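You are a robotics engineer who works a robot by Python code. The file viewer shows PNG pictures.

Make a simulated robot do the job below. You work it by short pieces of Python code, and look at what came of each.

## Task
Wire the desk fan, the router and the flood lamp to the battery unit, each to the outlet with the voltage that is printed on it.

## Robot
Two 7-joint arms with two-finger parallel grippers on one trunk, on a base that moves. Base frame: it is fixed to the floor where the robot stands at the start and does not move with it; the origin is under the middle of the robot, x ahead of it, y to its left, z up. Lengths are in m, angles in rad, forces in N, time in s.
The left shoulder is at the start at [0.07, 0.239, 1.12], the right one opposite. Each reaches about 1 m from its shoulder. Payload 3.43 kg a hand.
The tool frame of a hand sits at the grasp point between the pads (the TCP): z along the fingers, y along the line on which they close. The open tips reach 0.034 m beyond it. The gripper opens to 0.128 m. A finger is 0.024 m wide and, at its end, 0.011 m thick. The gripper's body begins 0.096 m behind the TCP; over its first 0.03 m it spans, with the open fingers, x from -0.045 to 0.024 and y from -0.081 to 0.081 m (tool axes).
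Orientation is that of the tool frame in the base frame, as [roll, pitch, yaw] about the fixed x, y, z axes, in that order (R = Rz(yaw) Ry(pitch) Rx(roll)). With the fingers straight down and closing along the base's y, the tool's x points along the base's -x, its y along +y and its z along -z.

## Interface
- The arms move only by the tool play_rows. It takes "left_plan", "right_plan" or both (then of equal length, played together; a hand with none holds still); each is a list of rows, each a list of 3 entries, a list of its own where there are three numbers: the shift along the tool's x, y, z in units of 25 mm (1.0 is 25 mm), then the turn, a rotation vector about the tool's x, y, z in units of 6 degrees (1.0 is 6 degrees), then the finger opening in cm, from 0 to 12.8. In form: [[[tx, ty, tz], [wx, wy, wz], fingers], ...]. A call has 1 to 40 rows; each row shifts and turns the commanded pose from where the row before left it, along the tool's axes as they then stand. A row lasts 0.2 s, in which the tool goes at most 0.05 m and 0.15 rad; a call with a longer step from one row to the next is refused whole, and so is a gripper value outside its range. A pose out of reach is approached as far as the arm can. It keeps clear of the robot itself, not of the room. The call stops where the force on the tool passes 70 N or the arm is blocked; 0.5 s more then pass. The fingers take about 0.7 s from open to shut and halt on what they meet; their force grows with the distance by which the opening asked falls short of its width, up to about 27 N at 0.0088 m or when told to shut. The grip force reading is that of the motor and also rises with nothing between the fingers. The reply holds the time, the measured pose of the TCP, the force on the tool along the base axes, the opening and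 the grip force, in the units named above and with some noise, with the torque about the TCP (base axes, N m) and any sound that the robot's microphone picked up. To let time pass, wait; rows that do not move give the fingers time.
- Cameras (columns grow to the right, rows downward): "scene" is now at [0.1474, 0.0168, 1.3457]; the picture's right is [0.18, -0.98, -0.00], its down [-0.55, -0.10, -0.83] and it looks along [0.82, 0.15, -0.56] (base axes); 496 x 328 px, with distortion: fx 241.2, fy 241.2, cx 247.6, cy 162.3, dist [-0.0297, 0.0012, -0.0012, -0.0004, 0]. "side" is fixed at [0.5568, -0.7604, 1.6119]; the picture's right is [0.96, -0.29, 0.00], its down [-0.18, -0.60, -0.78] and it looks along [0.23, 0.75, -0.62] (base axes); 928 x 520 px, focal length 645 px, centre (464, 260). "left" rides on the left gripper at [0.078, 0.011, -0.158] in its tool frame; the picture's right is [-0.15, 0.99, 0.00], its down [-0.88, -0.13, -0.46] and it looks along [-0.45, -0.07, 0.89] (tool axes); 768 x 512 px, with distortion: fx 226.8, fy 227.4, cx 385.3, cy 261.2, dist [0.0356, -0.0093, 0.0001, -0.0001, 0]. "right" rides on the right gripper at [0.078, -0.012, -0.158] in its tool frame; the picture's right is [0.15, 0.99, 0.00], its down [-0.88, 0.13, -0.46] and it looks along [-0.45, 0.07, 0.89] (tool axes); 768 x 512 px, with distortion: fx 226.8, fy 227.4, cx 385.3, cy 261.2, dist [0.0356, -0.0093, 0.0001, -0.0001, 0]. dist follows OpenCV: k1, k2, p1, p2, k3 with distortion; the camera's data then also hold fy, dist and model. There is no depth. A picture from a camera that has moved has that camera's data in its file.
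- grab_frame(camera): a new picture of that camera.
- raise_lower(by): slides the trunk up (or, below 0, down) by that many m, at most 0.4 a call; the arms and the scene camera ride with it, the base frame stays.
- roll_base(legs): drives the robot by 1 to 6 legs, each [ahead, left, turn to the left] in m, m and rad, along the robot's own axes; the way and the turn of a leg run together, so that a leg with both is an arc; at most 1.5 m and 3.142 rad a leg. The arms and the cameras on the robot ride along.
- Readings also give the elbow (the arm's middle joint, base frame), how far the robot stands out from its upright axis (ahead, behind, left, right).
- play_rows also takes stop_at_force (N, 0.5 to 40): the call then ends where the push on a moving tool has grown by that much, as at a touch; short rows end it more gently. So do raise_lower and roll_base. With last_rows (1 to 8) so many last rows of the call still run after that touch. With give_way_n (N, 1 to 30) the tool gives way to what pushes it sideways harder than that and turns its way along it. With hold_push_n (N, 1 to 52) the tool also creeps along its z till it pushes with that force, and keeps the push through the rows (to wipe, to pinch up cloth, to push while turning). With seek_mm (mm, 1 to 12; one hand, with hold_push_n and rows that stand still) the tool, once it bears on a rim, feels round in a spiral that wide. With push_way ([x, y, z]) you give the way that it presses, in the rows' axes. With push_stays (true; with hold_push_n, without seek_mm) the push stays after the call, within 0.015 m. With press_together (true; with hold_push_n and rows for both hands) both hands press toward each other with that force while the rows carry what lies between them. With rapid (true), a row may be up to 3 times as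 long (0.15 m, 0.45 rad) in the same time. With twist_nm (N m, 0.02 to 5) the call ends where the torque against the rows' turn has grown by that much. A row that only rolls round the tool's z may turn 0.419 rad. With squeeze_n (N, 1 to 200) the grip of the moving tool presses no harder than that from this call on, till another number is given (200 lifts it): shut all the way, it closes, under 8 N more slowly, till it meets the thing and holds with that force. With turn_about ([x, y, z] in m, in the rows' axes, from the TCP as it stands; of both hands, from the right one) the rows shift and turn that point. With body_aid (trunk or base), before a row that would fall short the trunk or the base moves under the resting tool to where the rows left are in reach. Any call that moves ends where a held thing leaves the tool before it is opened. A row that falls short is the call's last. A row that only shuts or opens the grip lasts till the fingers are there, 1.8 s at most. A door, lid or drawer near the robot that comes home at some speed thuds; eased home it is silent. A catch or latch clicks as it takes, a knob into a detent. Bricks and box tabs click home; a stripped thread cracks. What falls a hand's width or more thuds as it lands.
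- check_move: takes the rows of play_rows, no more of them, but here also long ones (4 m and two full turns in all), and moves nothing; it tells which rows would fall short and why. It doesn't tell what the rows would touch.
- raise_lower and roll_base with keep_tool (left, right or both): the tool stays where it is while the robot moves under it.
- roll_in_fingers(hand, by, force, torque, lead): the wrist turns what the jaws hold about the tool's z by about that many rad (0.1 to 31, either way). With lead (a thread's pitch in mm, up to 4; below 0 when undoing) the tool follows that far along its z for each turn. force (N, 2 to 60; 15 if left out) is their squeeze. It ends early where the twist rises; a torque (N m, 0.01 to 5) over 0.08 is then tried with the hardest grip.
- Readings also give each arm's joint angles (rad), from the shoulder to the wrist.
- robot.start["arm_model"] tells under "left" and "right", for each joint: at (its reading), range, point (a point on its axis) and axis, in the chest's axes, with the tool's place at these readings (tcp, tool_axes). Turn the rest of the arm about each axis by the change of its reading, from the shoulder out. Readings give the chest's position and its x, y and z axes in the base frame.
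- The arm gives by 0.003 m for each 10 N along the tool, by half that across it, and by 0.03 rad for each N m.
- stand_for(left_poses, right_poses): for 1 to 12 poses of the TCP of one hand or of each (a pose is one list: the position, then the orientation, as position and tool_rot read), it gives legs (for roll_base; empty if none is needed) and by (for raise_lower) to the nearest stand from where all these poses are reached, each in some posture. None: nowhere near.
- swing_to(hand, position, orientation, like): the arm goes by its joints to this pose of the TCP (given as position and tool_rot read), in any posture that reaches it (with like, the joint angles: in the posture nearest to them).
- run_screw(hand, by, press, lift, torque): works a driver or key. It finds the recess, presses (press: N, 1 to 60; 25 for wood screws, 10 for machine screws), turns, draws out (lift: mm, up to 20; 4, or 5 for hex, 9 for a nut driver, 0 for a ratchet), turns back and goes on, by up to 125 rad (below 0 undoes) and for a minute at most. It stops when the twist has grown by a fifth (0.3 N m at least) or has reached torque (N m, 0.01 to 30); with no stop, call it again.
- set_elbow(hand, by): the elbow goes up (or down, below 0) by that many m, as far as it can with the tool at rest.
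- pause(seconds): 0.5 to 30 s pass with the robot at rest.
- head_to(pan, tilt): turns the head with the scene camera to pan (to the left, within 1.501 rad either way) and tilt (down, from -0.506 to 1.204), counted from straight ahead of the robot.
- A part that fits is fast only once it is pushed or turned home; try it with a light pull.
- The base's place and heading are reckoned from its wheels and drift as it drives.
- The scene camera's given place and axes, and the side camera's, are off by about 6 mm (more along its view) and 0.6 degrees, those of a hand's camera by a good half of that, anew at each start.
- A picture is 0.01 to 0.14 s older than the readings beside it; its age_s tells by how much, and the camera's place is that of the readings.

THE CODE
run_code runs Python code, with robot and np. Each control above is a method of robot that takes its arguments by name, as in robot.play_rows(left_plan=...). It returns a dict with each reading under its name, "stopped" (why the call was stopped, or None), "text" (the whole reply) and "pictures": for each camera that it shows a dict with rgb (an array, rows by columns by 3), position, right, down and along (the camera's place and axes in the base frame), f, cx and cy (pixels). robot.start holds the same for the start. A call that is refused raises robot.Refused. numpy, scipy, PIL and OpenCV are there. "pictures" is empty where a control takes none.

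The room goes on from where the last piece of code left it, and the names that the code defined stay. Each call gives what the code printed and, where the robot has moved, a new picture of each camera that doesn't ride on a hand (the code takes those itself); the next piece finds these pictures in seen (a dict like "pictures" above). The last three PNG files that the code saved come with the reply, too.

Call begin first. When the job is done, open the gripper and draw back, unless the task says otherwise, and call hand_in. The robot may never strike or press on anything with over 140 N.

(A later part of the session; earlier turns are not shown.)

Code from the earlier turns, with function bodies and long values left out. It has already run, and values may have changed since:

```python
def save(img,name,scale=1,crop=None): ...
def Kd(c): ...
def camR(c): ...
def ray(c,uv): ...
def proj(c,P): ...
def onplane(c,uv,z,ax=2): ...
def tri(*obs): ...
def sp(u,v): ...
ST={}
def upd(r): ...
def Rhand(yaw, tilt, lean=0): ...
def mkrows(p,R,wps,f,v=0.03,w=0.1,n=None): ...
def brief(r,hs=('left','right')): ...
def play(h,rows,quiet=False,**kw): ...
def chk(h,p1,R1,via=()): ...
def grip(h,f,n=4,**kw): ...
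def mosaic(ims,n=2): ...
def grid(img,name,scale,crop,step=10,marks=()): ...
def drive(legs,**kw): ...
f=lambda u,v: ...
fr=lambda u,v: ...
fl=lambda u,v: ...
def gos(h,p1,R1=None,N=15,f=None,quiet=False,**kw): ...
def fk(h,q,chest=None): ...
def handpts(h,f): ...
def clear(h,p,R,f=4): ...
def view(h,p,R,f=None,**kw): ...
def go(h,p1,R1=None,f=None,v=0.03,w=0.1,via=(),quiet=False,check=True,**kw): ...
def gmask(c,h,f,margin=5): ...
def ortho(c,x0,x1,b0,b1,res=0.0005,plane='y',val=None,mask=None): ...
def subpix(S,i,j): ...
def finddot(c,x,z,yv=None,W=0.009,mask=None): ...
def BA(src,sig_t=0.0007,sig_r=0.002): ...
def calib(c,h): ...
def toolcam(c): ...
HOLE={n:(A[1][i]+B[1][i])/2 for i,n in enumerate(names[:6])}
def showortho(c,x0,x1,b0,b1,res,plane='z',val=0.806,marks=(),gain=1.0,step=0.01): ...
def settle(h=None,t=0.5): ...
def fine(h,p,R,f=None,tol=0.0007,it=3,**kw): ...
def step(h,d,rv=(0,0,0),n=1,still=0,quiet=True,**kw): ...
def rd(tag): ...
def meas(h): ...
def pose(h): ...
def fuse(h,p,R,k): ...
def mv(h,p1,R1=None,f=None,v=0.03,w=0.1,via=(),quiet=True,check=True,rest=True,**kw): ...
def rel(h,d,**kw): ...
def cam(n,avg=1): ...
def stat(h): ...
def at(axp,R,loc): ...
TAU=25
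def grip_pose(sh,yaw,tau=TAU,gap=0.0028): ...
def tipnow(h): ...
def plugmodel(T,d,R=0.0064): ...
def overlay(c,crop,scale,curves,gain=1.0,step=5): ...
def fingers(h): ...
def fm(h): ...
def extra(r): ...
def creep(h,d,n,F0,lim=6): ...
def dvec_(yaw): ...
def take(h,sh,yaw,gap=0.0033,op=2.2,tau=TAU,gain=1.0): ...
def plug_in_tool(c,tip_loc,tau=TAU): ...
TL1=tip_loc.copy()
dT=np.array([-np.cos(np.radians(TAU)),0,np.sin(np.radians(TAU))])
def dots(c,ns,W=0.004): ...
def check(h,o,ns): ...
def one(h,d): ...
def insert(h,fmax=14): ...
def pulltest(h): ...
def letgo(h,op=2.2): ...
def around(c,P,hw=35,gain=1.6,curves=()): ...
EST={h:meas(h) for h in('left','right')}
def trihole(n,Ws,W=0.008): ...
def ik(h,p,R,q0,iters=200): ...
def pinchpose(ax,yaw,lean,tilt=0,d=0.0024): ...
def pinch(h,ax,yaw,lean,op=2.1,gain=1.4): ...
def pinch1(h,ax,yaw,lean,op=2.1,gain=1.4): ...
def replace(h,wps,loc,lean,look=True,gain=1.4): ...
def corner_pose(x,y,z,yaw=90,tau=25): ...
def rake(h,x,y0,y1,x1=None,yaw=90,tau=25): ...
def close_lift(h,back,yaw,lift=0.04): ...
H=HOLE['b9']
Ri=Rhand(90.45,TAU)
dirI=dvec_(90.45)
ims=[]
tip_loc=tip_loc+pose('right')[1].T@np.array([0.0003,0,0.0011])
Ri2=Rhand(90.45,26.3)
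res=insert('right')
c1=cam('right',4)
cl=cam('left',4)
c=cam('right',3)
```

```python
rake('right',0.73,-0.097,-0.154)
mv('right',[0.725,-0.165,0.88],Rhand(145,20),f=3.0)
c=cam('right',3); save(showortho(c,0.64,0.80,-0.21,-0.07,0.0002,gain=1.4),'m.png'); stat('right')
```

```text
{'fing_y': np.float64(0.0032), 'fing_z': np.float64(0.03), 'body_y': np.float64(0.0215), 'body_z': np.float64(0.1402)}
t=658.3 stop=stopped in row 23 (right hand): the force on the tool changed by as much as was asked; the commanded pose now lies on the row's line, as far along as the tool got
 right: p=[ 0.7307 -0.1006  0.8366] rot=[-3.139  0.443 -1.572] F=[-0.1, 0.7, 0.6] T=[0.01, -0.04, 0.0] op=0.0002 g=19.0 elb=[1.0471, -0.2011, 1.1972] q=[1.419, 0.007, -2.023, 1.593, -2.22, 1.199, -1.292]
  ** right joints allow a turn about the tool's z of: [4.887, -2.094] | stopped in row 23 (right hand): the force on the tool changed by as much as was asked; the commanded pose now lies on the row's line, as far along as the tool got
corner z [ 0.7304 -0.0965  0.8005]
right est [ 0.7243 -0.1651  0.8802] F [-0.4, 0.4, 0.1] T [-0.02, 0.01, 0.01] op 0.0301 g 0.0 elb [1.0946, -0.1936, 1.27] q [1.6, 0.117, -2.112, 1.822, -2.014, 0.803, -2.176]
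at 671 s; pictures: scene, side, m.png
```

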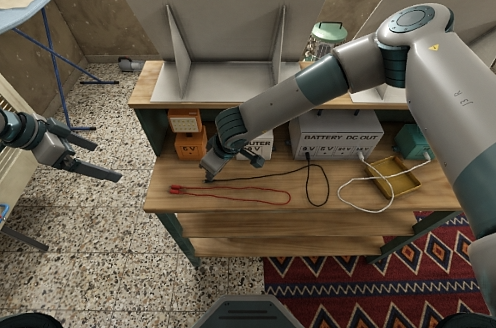

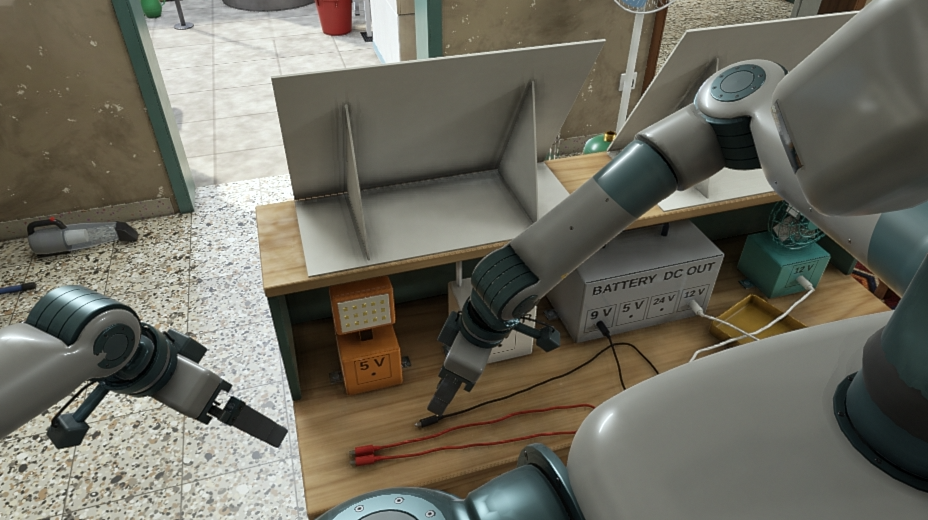

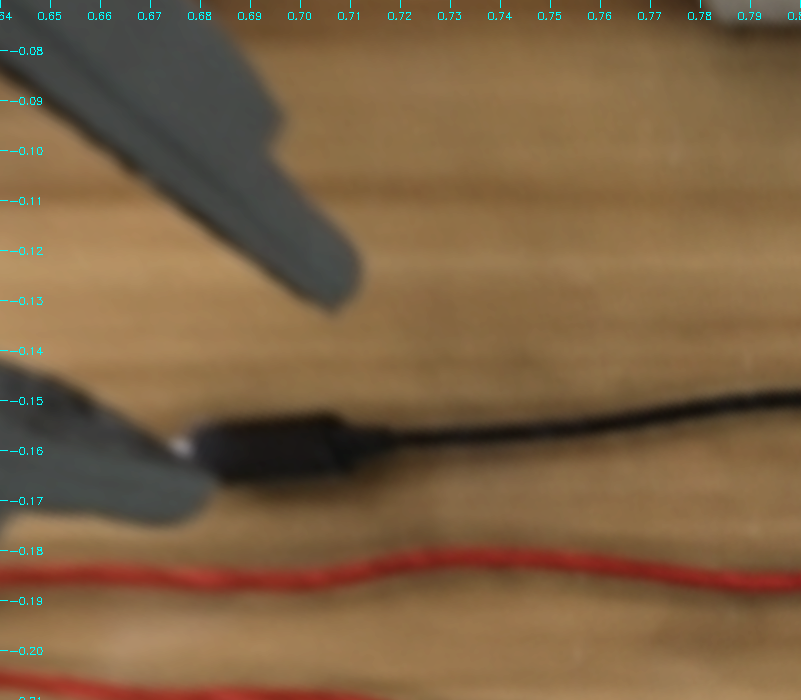

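```python
sh=(0.682,-0.1603)
pg,Rg=grip_pose(sh,180,TAU,0.0035)
mv('right',pg+[0.01,-0.02,0.03],Rg,f=1.9,w=0.07); stat('right')
c=cam('right',3); save(showortho(c,0.64,0.76,-0.21,-0.11,0.00015,gain=1.5,marks=[sh]),'m.png')
```

```text
right est [ 0.7213 -0.1808  0.8654] F [-1.0, 0.0, 0.0] T [-0.04, 0.0, -0.04] op 0.0192 g 0.0 elb [1.09, -0.1918, 1.2971] q [1.672, 0.098, -2.293, 1.756, -1.646, 0.407, -3.046]
at 674 s; pictures: scene, side, m.png
```

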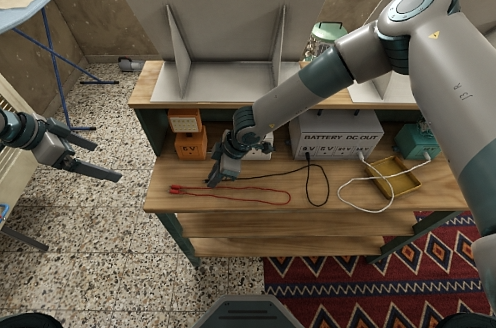

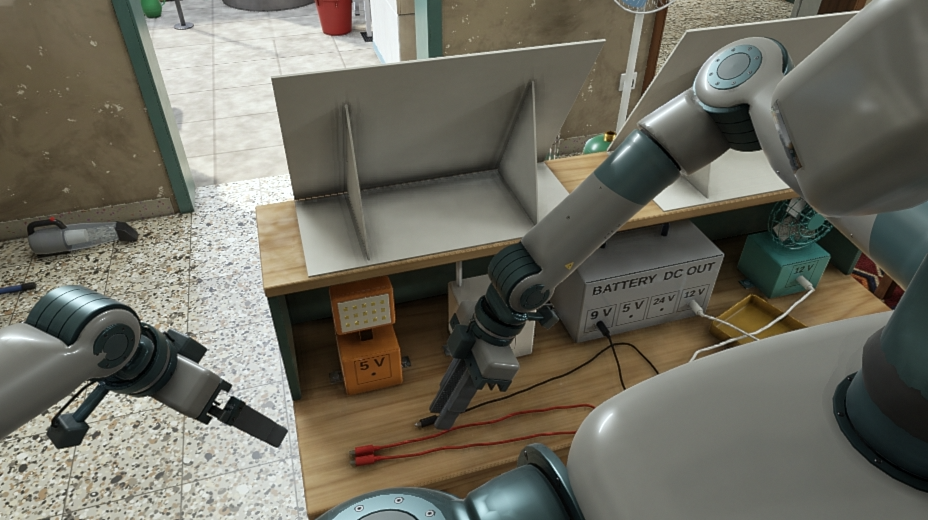

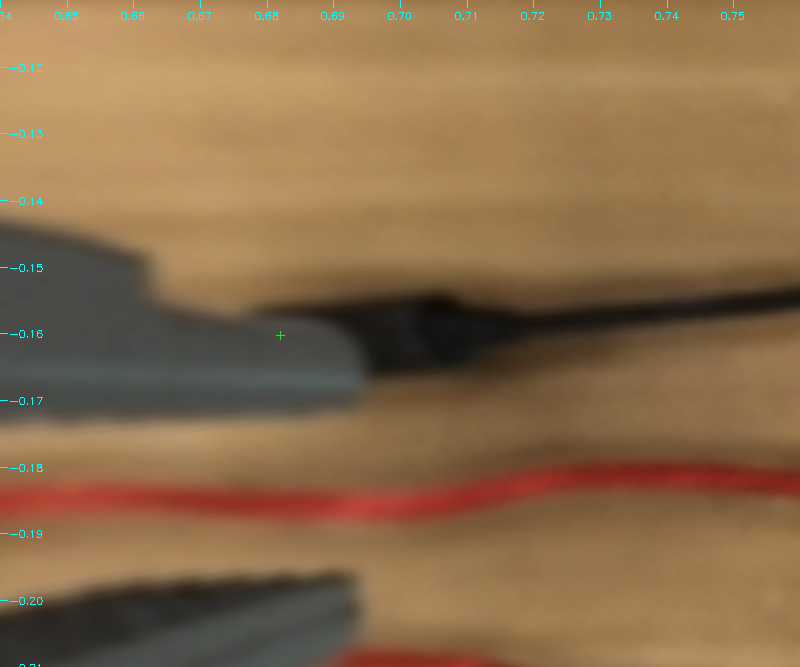

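```python
r=upd(robot.set_elbow(hand='right',by=-0.04)); settle(); fuse('right',*pose('right'),0.5); stat('right')
take('right',(0.682,-0.1598),180,op=1.9,gain=1.5,gap=0.0035)
```

```text
right est [ 0.7216 -0.1811  0.8652] F [0.1, 0.7, -0.2] T [0.03, -0.05, -0.01] op 0.0192 g 0.1 elb [1.09, -0.1918, 1.2971] q [1.672, 0.098, -2.293, 1.756, -1.646, 0.407, -3.046]
{'fing_y': np.float64(0.0533), 'fing_z': np.float64(0.0), 'body_y': np.float64(-0.0002), 'body_z': np.float64(0.1102)}
Traceback (most recent call last):
  File "code70", line 3, in <module>
    take('right',(0.682,-0.1598),180,op=1.9,gain=1.5,gap=0.0035)
    ~~~~^^^^^^^^^^^^^^^^^^^^^^^^^^^^^^^^^^^^^^^^^^^^^^^^^^^^^^^^
  File "code48", line 5, in take
    mv(h,pg-0.018*Rg[:,2],Rg,f=op,v=0.012)
    ~~^^^^^^^^^^^^^^^^^^^^^^^^^^^^^^^^^^^^
  File "code35", line 21, in mv
    if 'every row is in reach' not in t: raise RuntimeError(t)
                                         ^^^^^^^^^^^^^^^^^^^^^
RuntimeError: right hand would fall short: row 1 (row 1: joint 7 at its end (1 is at the shoulder); short by 0.021 m and 0.0 rad; another posture of the arm reaches the last pose; with body_aid the robot looks for a place from which the rows are in reach)
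at 675 s; pictures: scene, side
```

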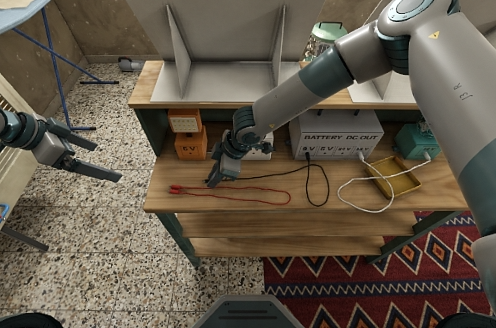

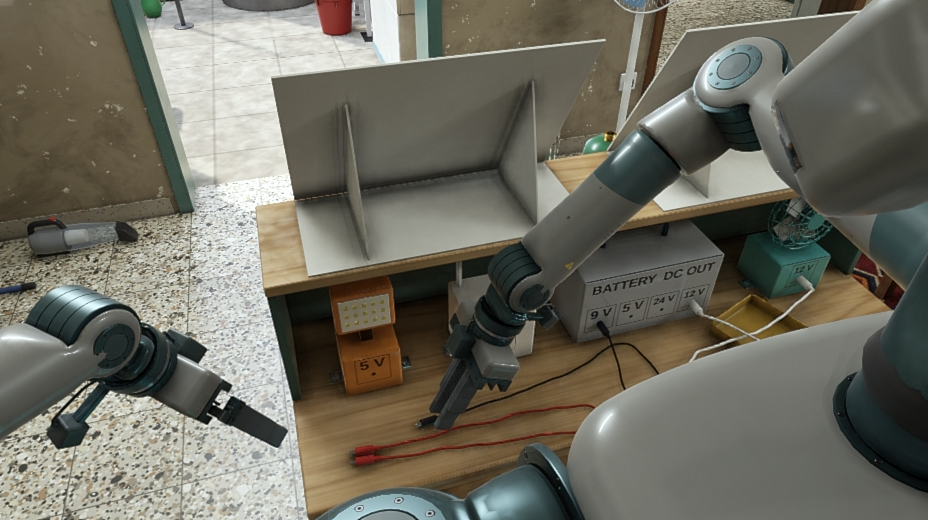

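```python
mv('left',[0.36,-0.20,0.99],Rhand(45,25))
mv('right',[0.72,-0.33,0.99],Rhand(172,28),via=[([0.725,-0.19,0.88],Rhand(170,25)),([0.725,-0.23,0.92],Rhand(170,25))]); stat('right')
q=np.array(ST['right_joint angles']); q2=q.copy(); q2[4]+=np.pi; q2[5]*=-1; q2[6]+=np.pi; print(q2)
for k in np.linspace(0,1,9):
    p,R,_,_=fk('right',q+(q2-q)*k); fi,bo=handpts('right',2); A_=np.vstack([fi,bo])@R.T+p; print(round(k,2),p,A_.min(0),A_.max(0))
```

```text
right est [ 0.7199 -0.3301  0.9899] F [1.0, 0.0, -0.6] T [0.05, -0.02, 0.0] op 0.0192 g 0.1 elb [1.1119, -0.2033, 1.3419] q [1.765, 0.169, -2.026, 2.335, -2.18, 0.798, -2.155]
[ 1.765   0.169  -2.026   2.335   0.9616 -0.798   0.9866]
0.0 [ 0.7203 -0.3344  0.9914] [ 0.6911 -0.4318  0.9556] [ 0.9111 -0.2535  1.2747]
0.12 [ 0.7268 -0.409   0.9954] [ 0.6885 -0.4639  0.9541] [ 0.9102 -0.2817  1.2748]
0.25 [ 0.7139 -0.4629  1.027 ] [ 0.6768 -0.4932  0.9857] [ 0.9054 -0.275   1.2785]
0.38 [ 0.6854 -0.4832  1.0674] [ 0.6456 -0.522   1.0356] [ 0.9084 -0.2738  1.2773]
0.5 [ 0.6521 -0.468   1.097 ] [ 0.6134 -0.505   1.0633] [ 0.9087 -0.2762  1.2844]
0.62 [ 0.629  -0.4273  1.1017] [ 0.5894 -0.4735  1.0561] [ 0.9063 -0.2665  1.2742]
0.75 [ 0.6294 -0.3792  1.0784] [ 0.5891 -0.4334  1.0406] [ 0.9063 -0.2425  1.2763]
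0.88 [ 0.6604 -0.3433  1.0358] [ 0.6212 -0.444   0.9963] [ 0.909  -0.254   1.2789]
1.0 [ 0.7203 -0.3345  0.9915] [ 0.6911 -0.4319  0.9557] [ 0.911  -0.2536  1.2748]
at 680 s; pictures: scene, side
```

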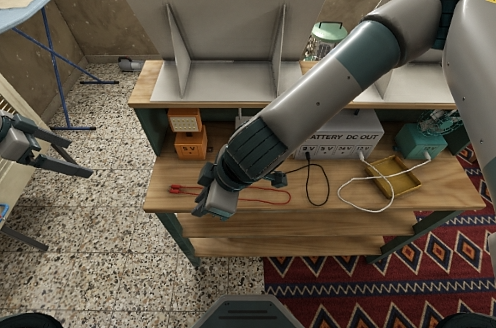

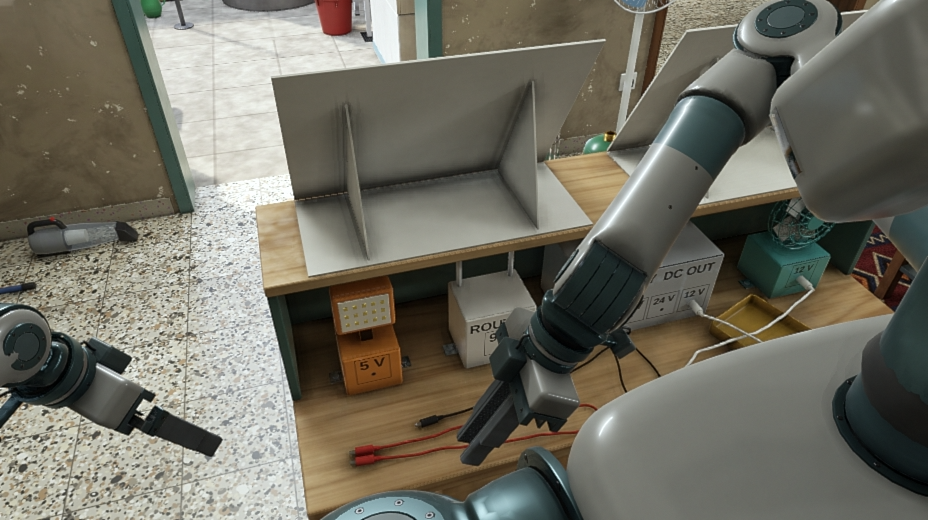

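```python
mv('right',[0.70,-0.27,0.97],Rhand(174,36)); stat('right')
q=np.array(ST['right_joint angles']); q2=q.copy(); q2[4]+=np.pi; q2[5]*=-1; q2[6]+=np.pi; print(q2)
E=[]
for k in np.linspace(0,1,17):
    p,R,_,_=fk('right',q+(q2-q)*k); fi,bo=handpts('right',2); E.append(np.vstack([fi,bo])@R.T+p)
E=np.vstack(E); print(E.min(0),E.max(0))
assert E[:,1].max()<-0.13 and E[:,1].min()>-0.47 and E[:,2].min()>0.88
r=upd(robot.swing_to(hand='right',position=list(ST['right_position']),orientation=list(ST['right_tool_rot']),like=[float(x) for x in q2])); brief(r)
settle(); EST['right']=meas('right'); stat('right')
```

```text
right est [ 0.7    -0.2699  0.9694] F [0.3, 0.1, -0.5] T [0.0, -0.01, 0.01] op 0.0192 g 0.1 elb [1.1425, -0.2017, 1.3052] q [1.689, 0.237, -2.066, 2.166, -2.239, 0.592, -2.33]
[ 1.689   0.237  -2.066   2.166   0.9026 -0.592   0.8116]
[ 0.5884 -0.4315  0.9304] [ 0.9179 -0.172   1.2466]
t=687.1 stop=None
 left: p=[ 0.3598 -0.1989  0.99  ] rot=[-3.139  0.439 -2.355] F=[-0.2, 1.1, 0.1] T=[0.02, 0.01, -0.01] op=0.1279 g=0.1 elb=[0.1647, -0.5666, 1.2577] q=[1.19, 1.522, -1.361, 2.039, 1.599, -1.014, -0.302]
 right: p=[ 0.7006 -0.2692  0.9681] rot=[-3.14   0.631 -0.108] F=[0.3, 0.3, 0.0] T=[-0.02, 0.03, 0.02] op=0.0192 g=0.0 elb=[1.1468, -0.2013, 1.296] q=[1.669, 0.251, -2.037, 2.168, 0.92, -0.618, 0.78]
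right est [ 0.7    -0.2687  0.9686] F [0.1, 0.4, 0.0] T [-0.01, 0.01, -0.02] op 0.0192 g 0.0 elb [1.1487, -0.201, 1.2978] q [1.669, 0.25, -2.039, 2.168, 0.922, -0.616, 0.778]
at 688 s; pictures: scene, side
```

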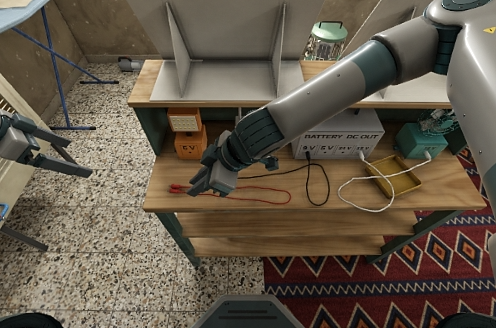

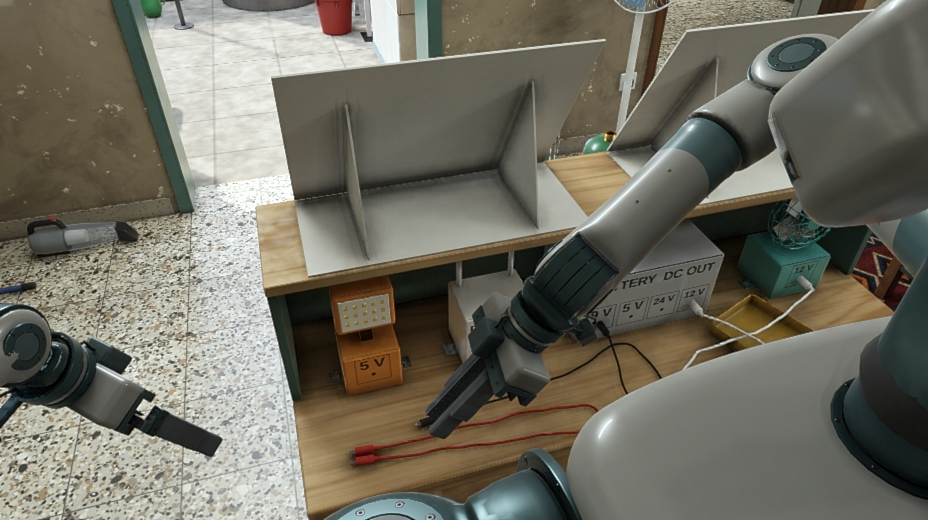

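```python
pg,Rg=grip_pose((0.682,-0.1598),180,TAU,0.0035)
mv('right',pg+[0.01,-0.02,0.025],Rg,f=1.9,w=0.07,v=0.02); stat('right')
take('right',(0.682,-0.1598),180,op=1.9,gain=1.5,gap=0.0035)
```

```text
right est [ 0.721  -0.1807  0.8618] F [0.3, 0.0, -0.2] T [-0.01, -0.02, -0.01] op 0.0192 g 0.1 elb [1.1033, -0.1936, 1.2779] q [1.63, 0.133, -2.224, 1.761, 1.456, -0.483, 0.093]
{'fing_y': np.float64(0.0533), 'fing_z': np.float64(0.0), 'body_y': np.float64(-0.0002), 'body_z': np.float64(0.1102)}
t=696.1 stop=stopped in row 20 (right hand): the force on the tool changed by as much as was asked; the commanded pose now lies on the row's line, as far along as the tool got
 right: p=[ 0.7119 -0.1611  0.8366] rot=[-3.138  0.433  0.   ] F=[-0.4, 0.0, -0.5] T=[-0.04, 0.01, -0.02] op=0.0192 g=0.0 elb=[1.0882, -0.1931, 1.2478] q=[1.564, 0.108, -2.208, 1.639, 1.536, -0.492, -0.04]
  ** right joints allow a turn about the tool's z of: [3.142, -2.967] | stopped in row 20 (right hand): the force on the tool changed by as much as was asked; the commanded pose now lies on the row's line, as far along as the tool got
right est [ 0.7121 -0.1601  0.836 ] F [-0.3, -0.7, -0.4] T [-0.03, 0.0, 0.0] op 0.0192 g 0.0 elb [1.0882, -0.1931, 1.2478] q [1.562, 0.108, -2.208, 1.637, 1.538, -0.492, -0.044]
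aim [ 0.7107 -0.1598  0.8359]
at 697 s; pictures: scene, side, m.png
```

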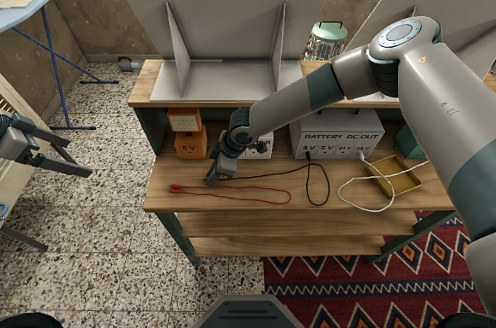

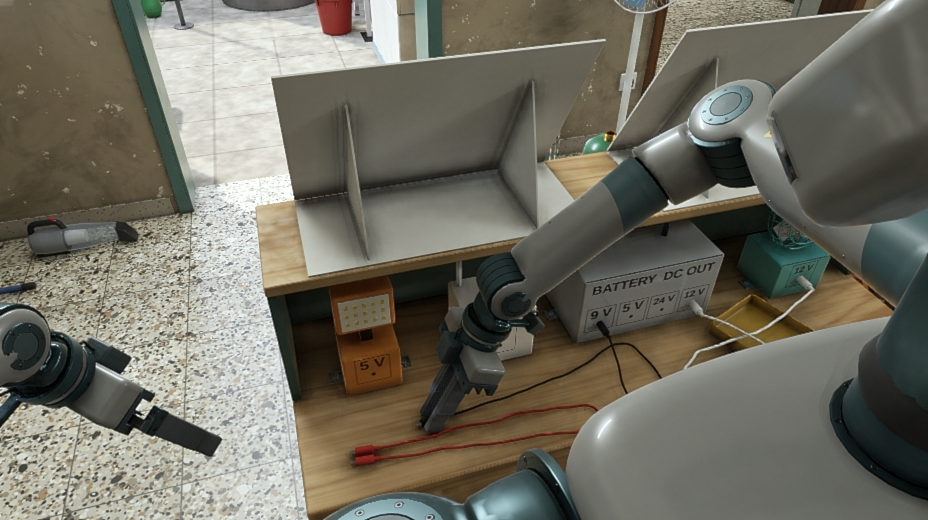

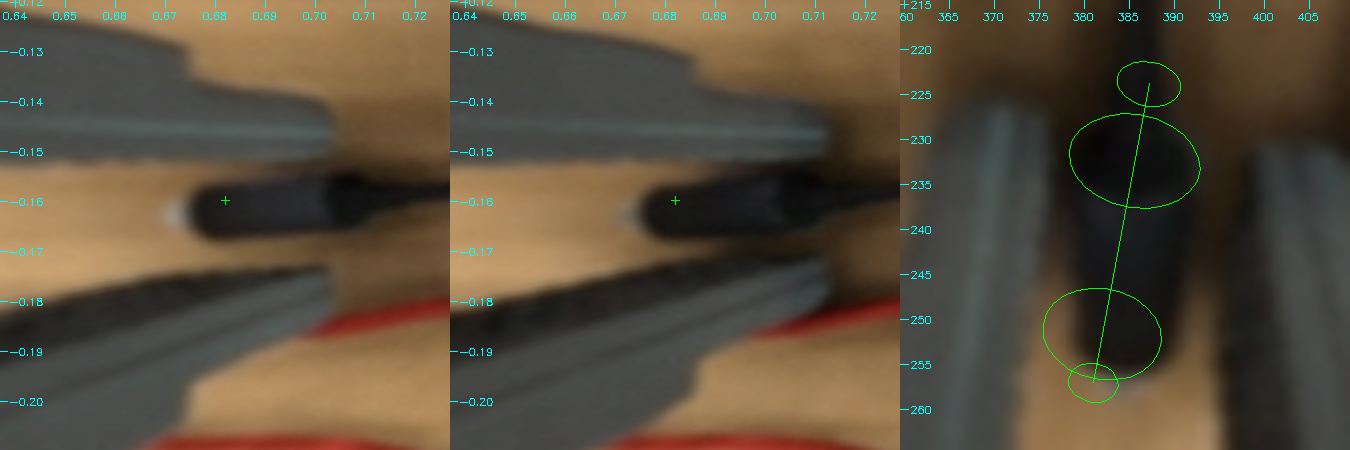

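```python
grip('right',0,n=5); c0=cam('right',3)
p,R=pose('right')
mv('right',p+[0,-0.018,0.04],v=0.008,via=[(p+[0,-0.001,0.01],R)]); stat('right'); c1=cam('right',3)
save(np.hstack([overlay(c0,(360,212,410,272),12,[],1.8),overlay(c1,(360,212,410,272),12,plug_in_tool(c1,TL1+0.001*dT),1.8)]),'m.png')
```

```text
t=697.9 stop=None
 right: p=[ 0.7123 -0.1586  0.8362] rot=[ 3.137  0.433 -0.003] F=[0.0, -0.8, 1.0] T=[-0.01, 0.06, 0.04] op=0.0116 g=26.8 elb=[1.0935, -0.1934, 1.2441] q=[1.559, 0.112, -2.201, 1.632, 1.56, -0.499, -0.066]
  ** right joints allow a turn about the tool's z of: [3.142, -2.967]
right est [ 0.7117 -0.1782  0.876 ] F [-0.3, -0.1, 0.0] T [0.03, -0.01, -0.01] op 0.0115 g 26.7 elb [1.1007, -0.1939, 1.2795] q [1.632, 0.131, -2.182, 1.749, 1.506, -0.524, 0.052]
at 700 s; pictures: scene, side, m.png
```

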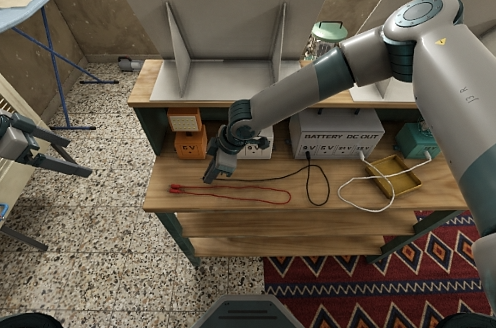

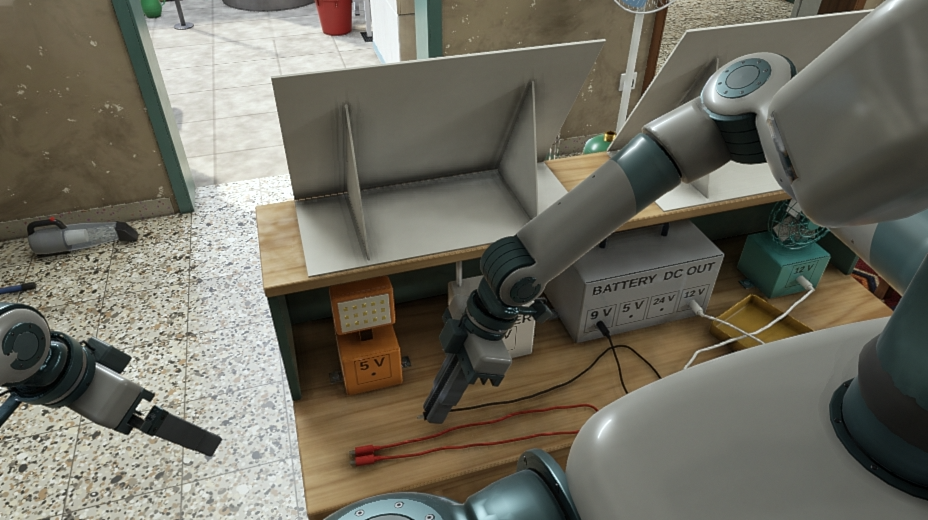

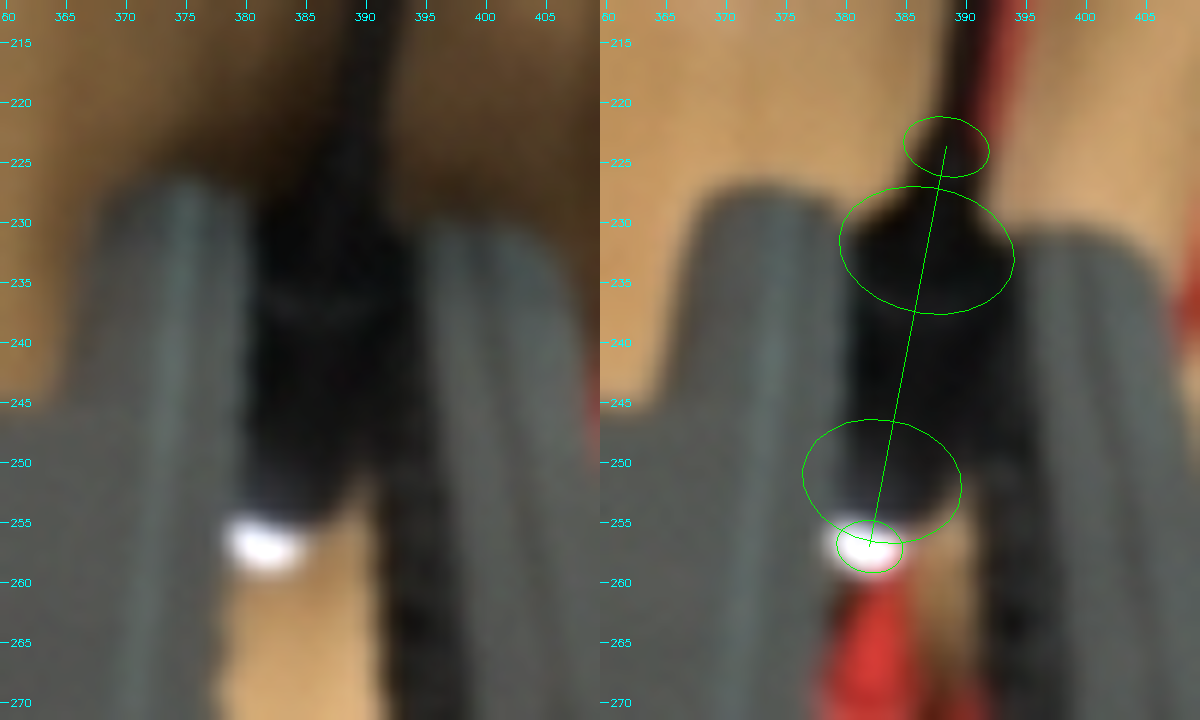

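```python
tip_loc=TL1+0.001*dT; H=HOLE['rout']
mv('right',[0.84,-0.16,0.885],Ri,v=0.01,w=0.07,via=[([0.77,-0.18,0.885],Rhand(135,TAU))]); stat('right')
mv('left',[0.65,-0.18,0.90],Rhand(20,35),via=[([0.5,-0.2,0.96],Rhand(30,30))]); stat('left')
mv('right',H+[0,-0.02,0.003]-Ri@tip_loc,Ri,v=0.008)
mv('right',H+[0,-0.006,0]-Ri@tip_loc,Ri,v=0.004); stat('right')
check('right','left',['lamp','rout','b5','b24'])
```

```text
right est [ 0.8406 -0.1599  0.8847] F [-0.2, -0.2, -0.2] T [0.0, 0.02, 0.04] op 0.0115 g 27.1 elb [1.1742, -0.2152, 1.1885] q [1.403, 0.321, -1.901, 2.046, 0.812, -1.408, 1.871]
left est [ 0.6491 -0.1798  0.9007] F [0.0, 0.1, 0.0] T [0.01, 0.01, 0.0] op 0.1279 g 0.1 elb [0.2445, -0.3905, 1.1489] q [1.065, 1.004, -1.45, 2.108, 1.264, -0.846, -0.141]
right est [ 0.8413 -0.1144  0.8693] F [0.0, 0.3, 0.3] T [-0.04, 0.0, -0.01] op 0.0115 g 26.5 elb [1.1746, -0.2142, 1.1887] q [1.391, 0.312, -1.897, 1.892, 0.834, -1.318, 1.77]
right {'lamp': array([0.05, 0.  , 0.21]), 'b5': array([-0.08,  0.  ,  0.91]), 'b24': array([0.02, 0.  , 0.91])}
left {'lamp': array([ 0.73,  0.  , -0.47]), 'rout': array([ 1.41,  0.  , -0.68])}
at 714 s; pictures: scene, side, m.png
```

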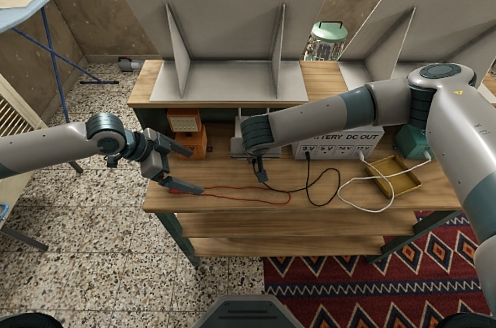

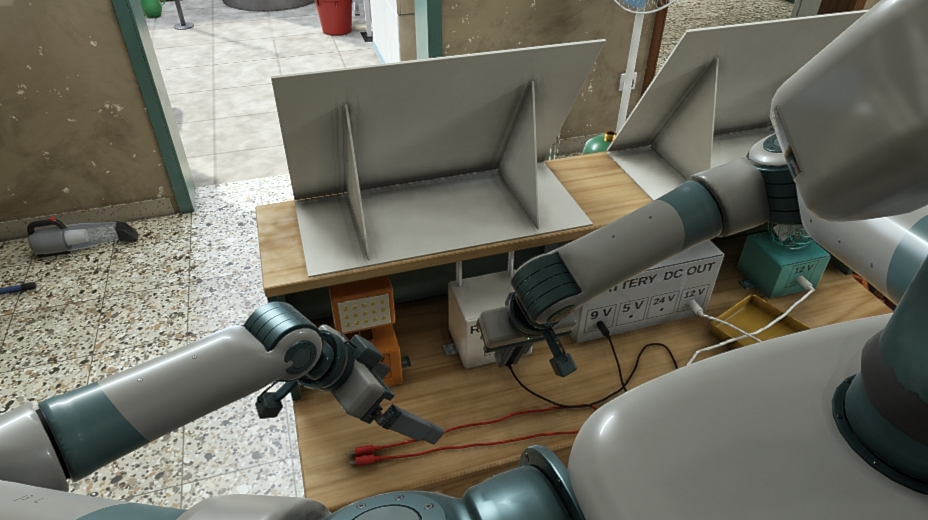

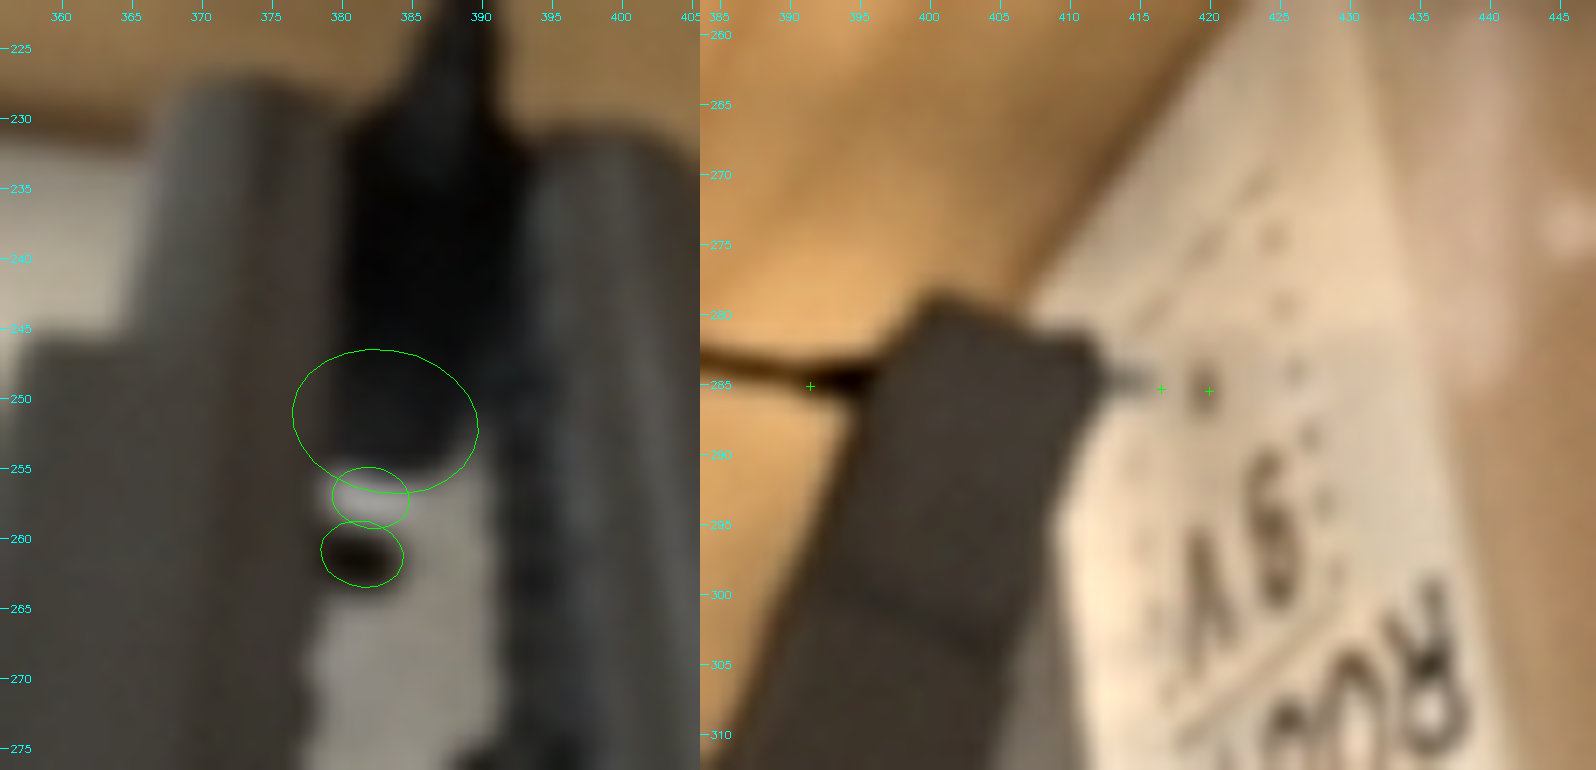

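```python
rel('right',[0.0001,0.003,0.0006],v=0.002)
res=insert('right'); print(res)
if res=='home': pulltest('right')
```

```text
cmd [ 0.3 -2.1  0.2] depth -2.3 F [-0.8  0.1 -0.2] T [-0.01, -0.02, 0.0] []
cmd [ 0.2 -1.1  0.2] depth 0.0 F [-0.7 -0.5  0.5] T [0.02, 0.04, 0.04] []
cmd [ 0.2 -0.1  0.2] depth 0.1 F [-1.2 -1.   0.1] T [-0.06, 0.09, 0.11] []
cmd [0.2 0.9 0.2] depth 0.2 F [-2.8 -1.9  0.7] T [-0.03, 0.07, 0.09] []
cmd [0.  1.9 0.2] depth 2.0 F [-1.5 -2.   0.2] T [-0.02, 0.08, 0.09] []
cmd [0.  2.9 0.2] depth 1.7 F [-0.2 -3.4  1.6] T [-0.03, 0.0, 0.03] []
cmd [0.  3.9 0.2] depth 2.0 F [-1.5 -3.3  1.4] T [-0.08, 0.04, 0.02] []
cmd [-0.   4.9  0.2] depth 2.0 F [-0.7 -3.9  2.2] T [-0.1, 0.05, 0.01] []
cmd [-0.   5.9  0.2] depth 4.0 F [-0.8 -5.9  3.8] T [-0.06, -0.01, 0.07] []
cmd [-0.   6.9  0.4] depth 3.9 F [-0.1 -7.2  1.3] T [-0.09, -0.01, 0.03] []
cmd [-0.   7.9  0.4] depth 4.2 F [-0.3 -8.   1.4] T [-0.15, 0.0, 0.06] []
cmd [-0.   8.9  0.4] depth 5.7 F [ 0.  -9.6  2.3] T [-0.2, 0.0, 0.01] []
cmd [-0.   9.9  0.6] depth 6.0 F [  0.6 -10.    1.7] T [-0.27, -0.01, 0.01] []
cmd [-0.  10.9  0.6] depth 8.3 F [-1.2 -7.8  2.1] T [-0.19, -0.01, 0.0] ['heard: snap']
cmd [-0.1 11.9  0.6] depth 8.7 F [-0.1 -8.3  2.2] T [-0.14, 0.0, 0.0] []
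cmd [-0.1 12.9  0.6] depth 9.5 F [ 0.2 -8.8  1.9] T [-0.19, 0.0, 0.03] []
cmd [-0.1 13.9  0.6] depth 9.9 F [ -1.3 -10.6   2.7] T [-0.24, -0.01, 0.04] []
cmd [-0.1 14.9  0.8] depth 9.1 F [  0.6 -13.8   2.6] T [-0.26, 0.01, -0.03] []
cmd [-0.1 15.9  1. ] depth 10.0 F [  1.  -16.3   3.6] T [-0.31, -0.06, -0.03] []
home
cmd [-0.1 13.9  1. ] depth 10.0 F [  0.  -10.9   0.1] T [-0.31, 0.01, 0.0] []
cmd [-0.1 11.9  1. ] depth 10.4 F [-0.1 -6.7 -0.8] T [-0.18, 0.0, 0.05] []
cmd [-0.   9.9  1. ] depth 9.5 F [-0.7 -2.8 -1.8] T [-0.09, 0.03, 0.03] []
cmd [-0.   9.1  1. ] depth 9.5 F [-1.8 -0.2 -4.9] T [-0.21, 0.01, 0.04] []
cmd [-0.   8.3  1. ] depth 9.6 F [-2.4  2.7 -3. ] T [0.0, 0.02, 0.04] []
cmd [-0.1 11.8  1. ] depth 10.1 F [ 0.7 -3.9 -1.6] T [-0.12, -0.01, 0.0] []
cmd [-0.1 12.8  1. ] depth 9.4 F [ 1.  -5.8 -1.2] T [-0.13, -0.05, -0.06] []
cmd [-0.   9.8  1. ] depth 9.3 F [ 1.1 -1.6 -1.6] T [-0.14, -0.03, 0.02] []
at 747 s; pictures: scene, side
```

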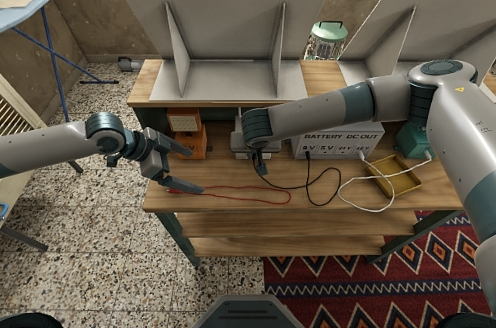

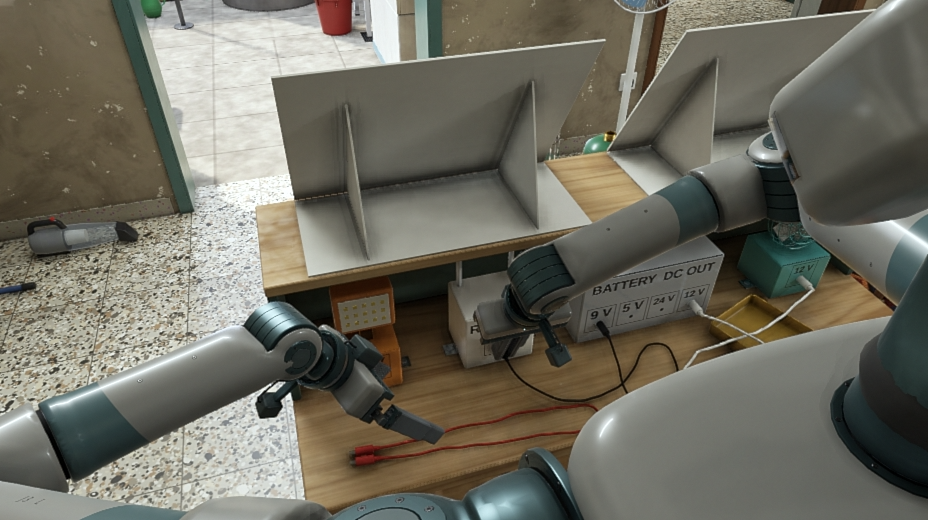

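```python
letgo('right')
mv('right',[0.845,-0.16,0.90],Rhand(90,25),f=8)
c1=cam('right',4); cl=cam('left',4)
save(np.hstack([around(c1,H),around(cl,H,gain=2.0,curves=plugmodel(H+[0,0.0085,0],dirI)[1:3])]),'m.png')
mv('left',[0.36,-0.20,0.99],Rhand(45,25),via=[([0.58,-0.2,0.96],Rhand(25,30))])
mv('right',[0.63,-0.195,0.885],Rhand(177,15),f=5,via=[([0.78,-0.19,0.93],Rhand(110,20))]); stat('right')
c=cam('right',3); save(showortho(c,0.52,0.76,-0.27,-0.12,0.0002,gain=1.3),'r.png')
save(cam('scene')['rgb'],'c.png',4,(130,90,460,240))
```

```text
cmd [ 0.3 10.3  1. ] depth 9.4 F [-0.6 -2.8 -2.8] T [-0.15, 0.02, 0.01] []
t=749.6 stop=None
 right: p=[ 0.8416 -0.0984  0.8704] rot=[-3.14   0.433 -1.565] F=[0.4, 0.2, 0.0] T=[0.0, 0.01, 0.01] op=0.0223 g=0.1 elb=[1.1682, -0.2131, 1.1902] q=[1.405, 0.307, -1.895, 1.848, 0.857, -1.293, 1.733]
  ** right joints allow a turn about the tool's z of: [2.443, -5.236]
right est [ 0.8414 -0.1147  0.9022] F [0.2, 0.0, -1.0] T [-0.03, 0.03, 0.03] op 0.0223 g 0.1 elb [1.1788, -0.2102, 1.2121] q [1.445, 0.319, -1.876, 1.934, 0.888, -1.347, 1.768]
right est [ 0.6294 -0.1942  0.8848] F [0.1, 0.1, -0.5] T [-0.03, -0.02, 0.02] op 0.0495 g 0.0 elb [1.0248, -0.1993, 1.2253] q [1.484, -0.044, -1.909, 1.581, 1.438, -0.969, 0.148]
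at 761 s; pictures: scene, side, m.png, r.png, c.png
```

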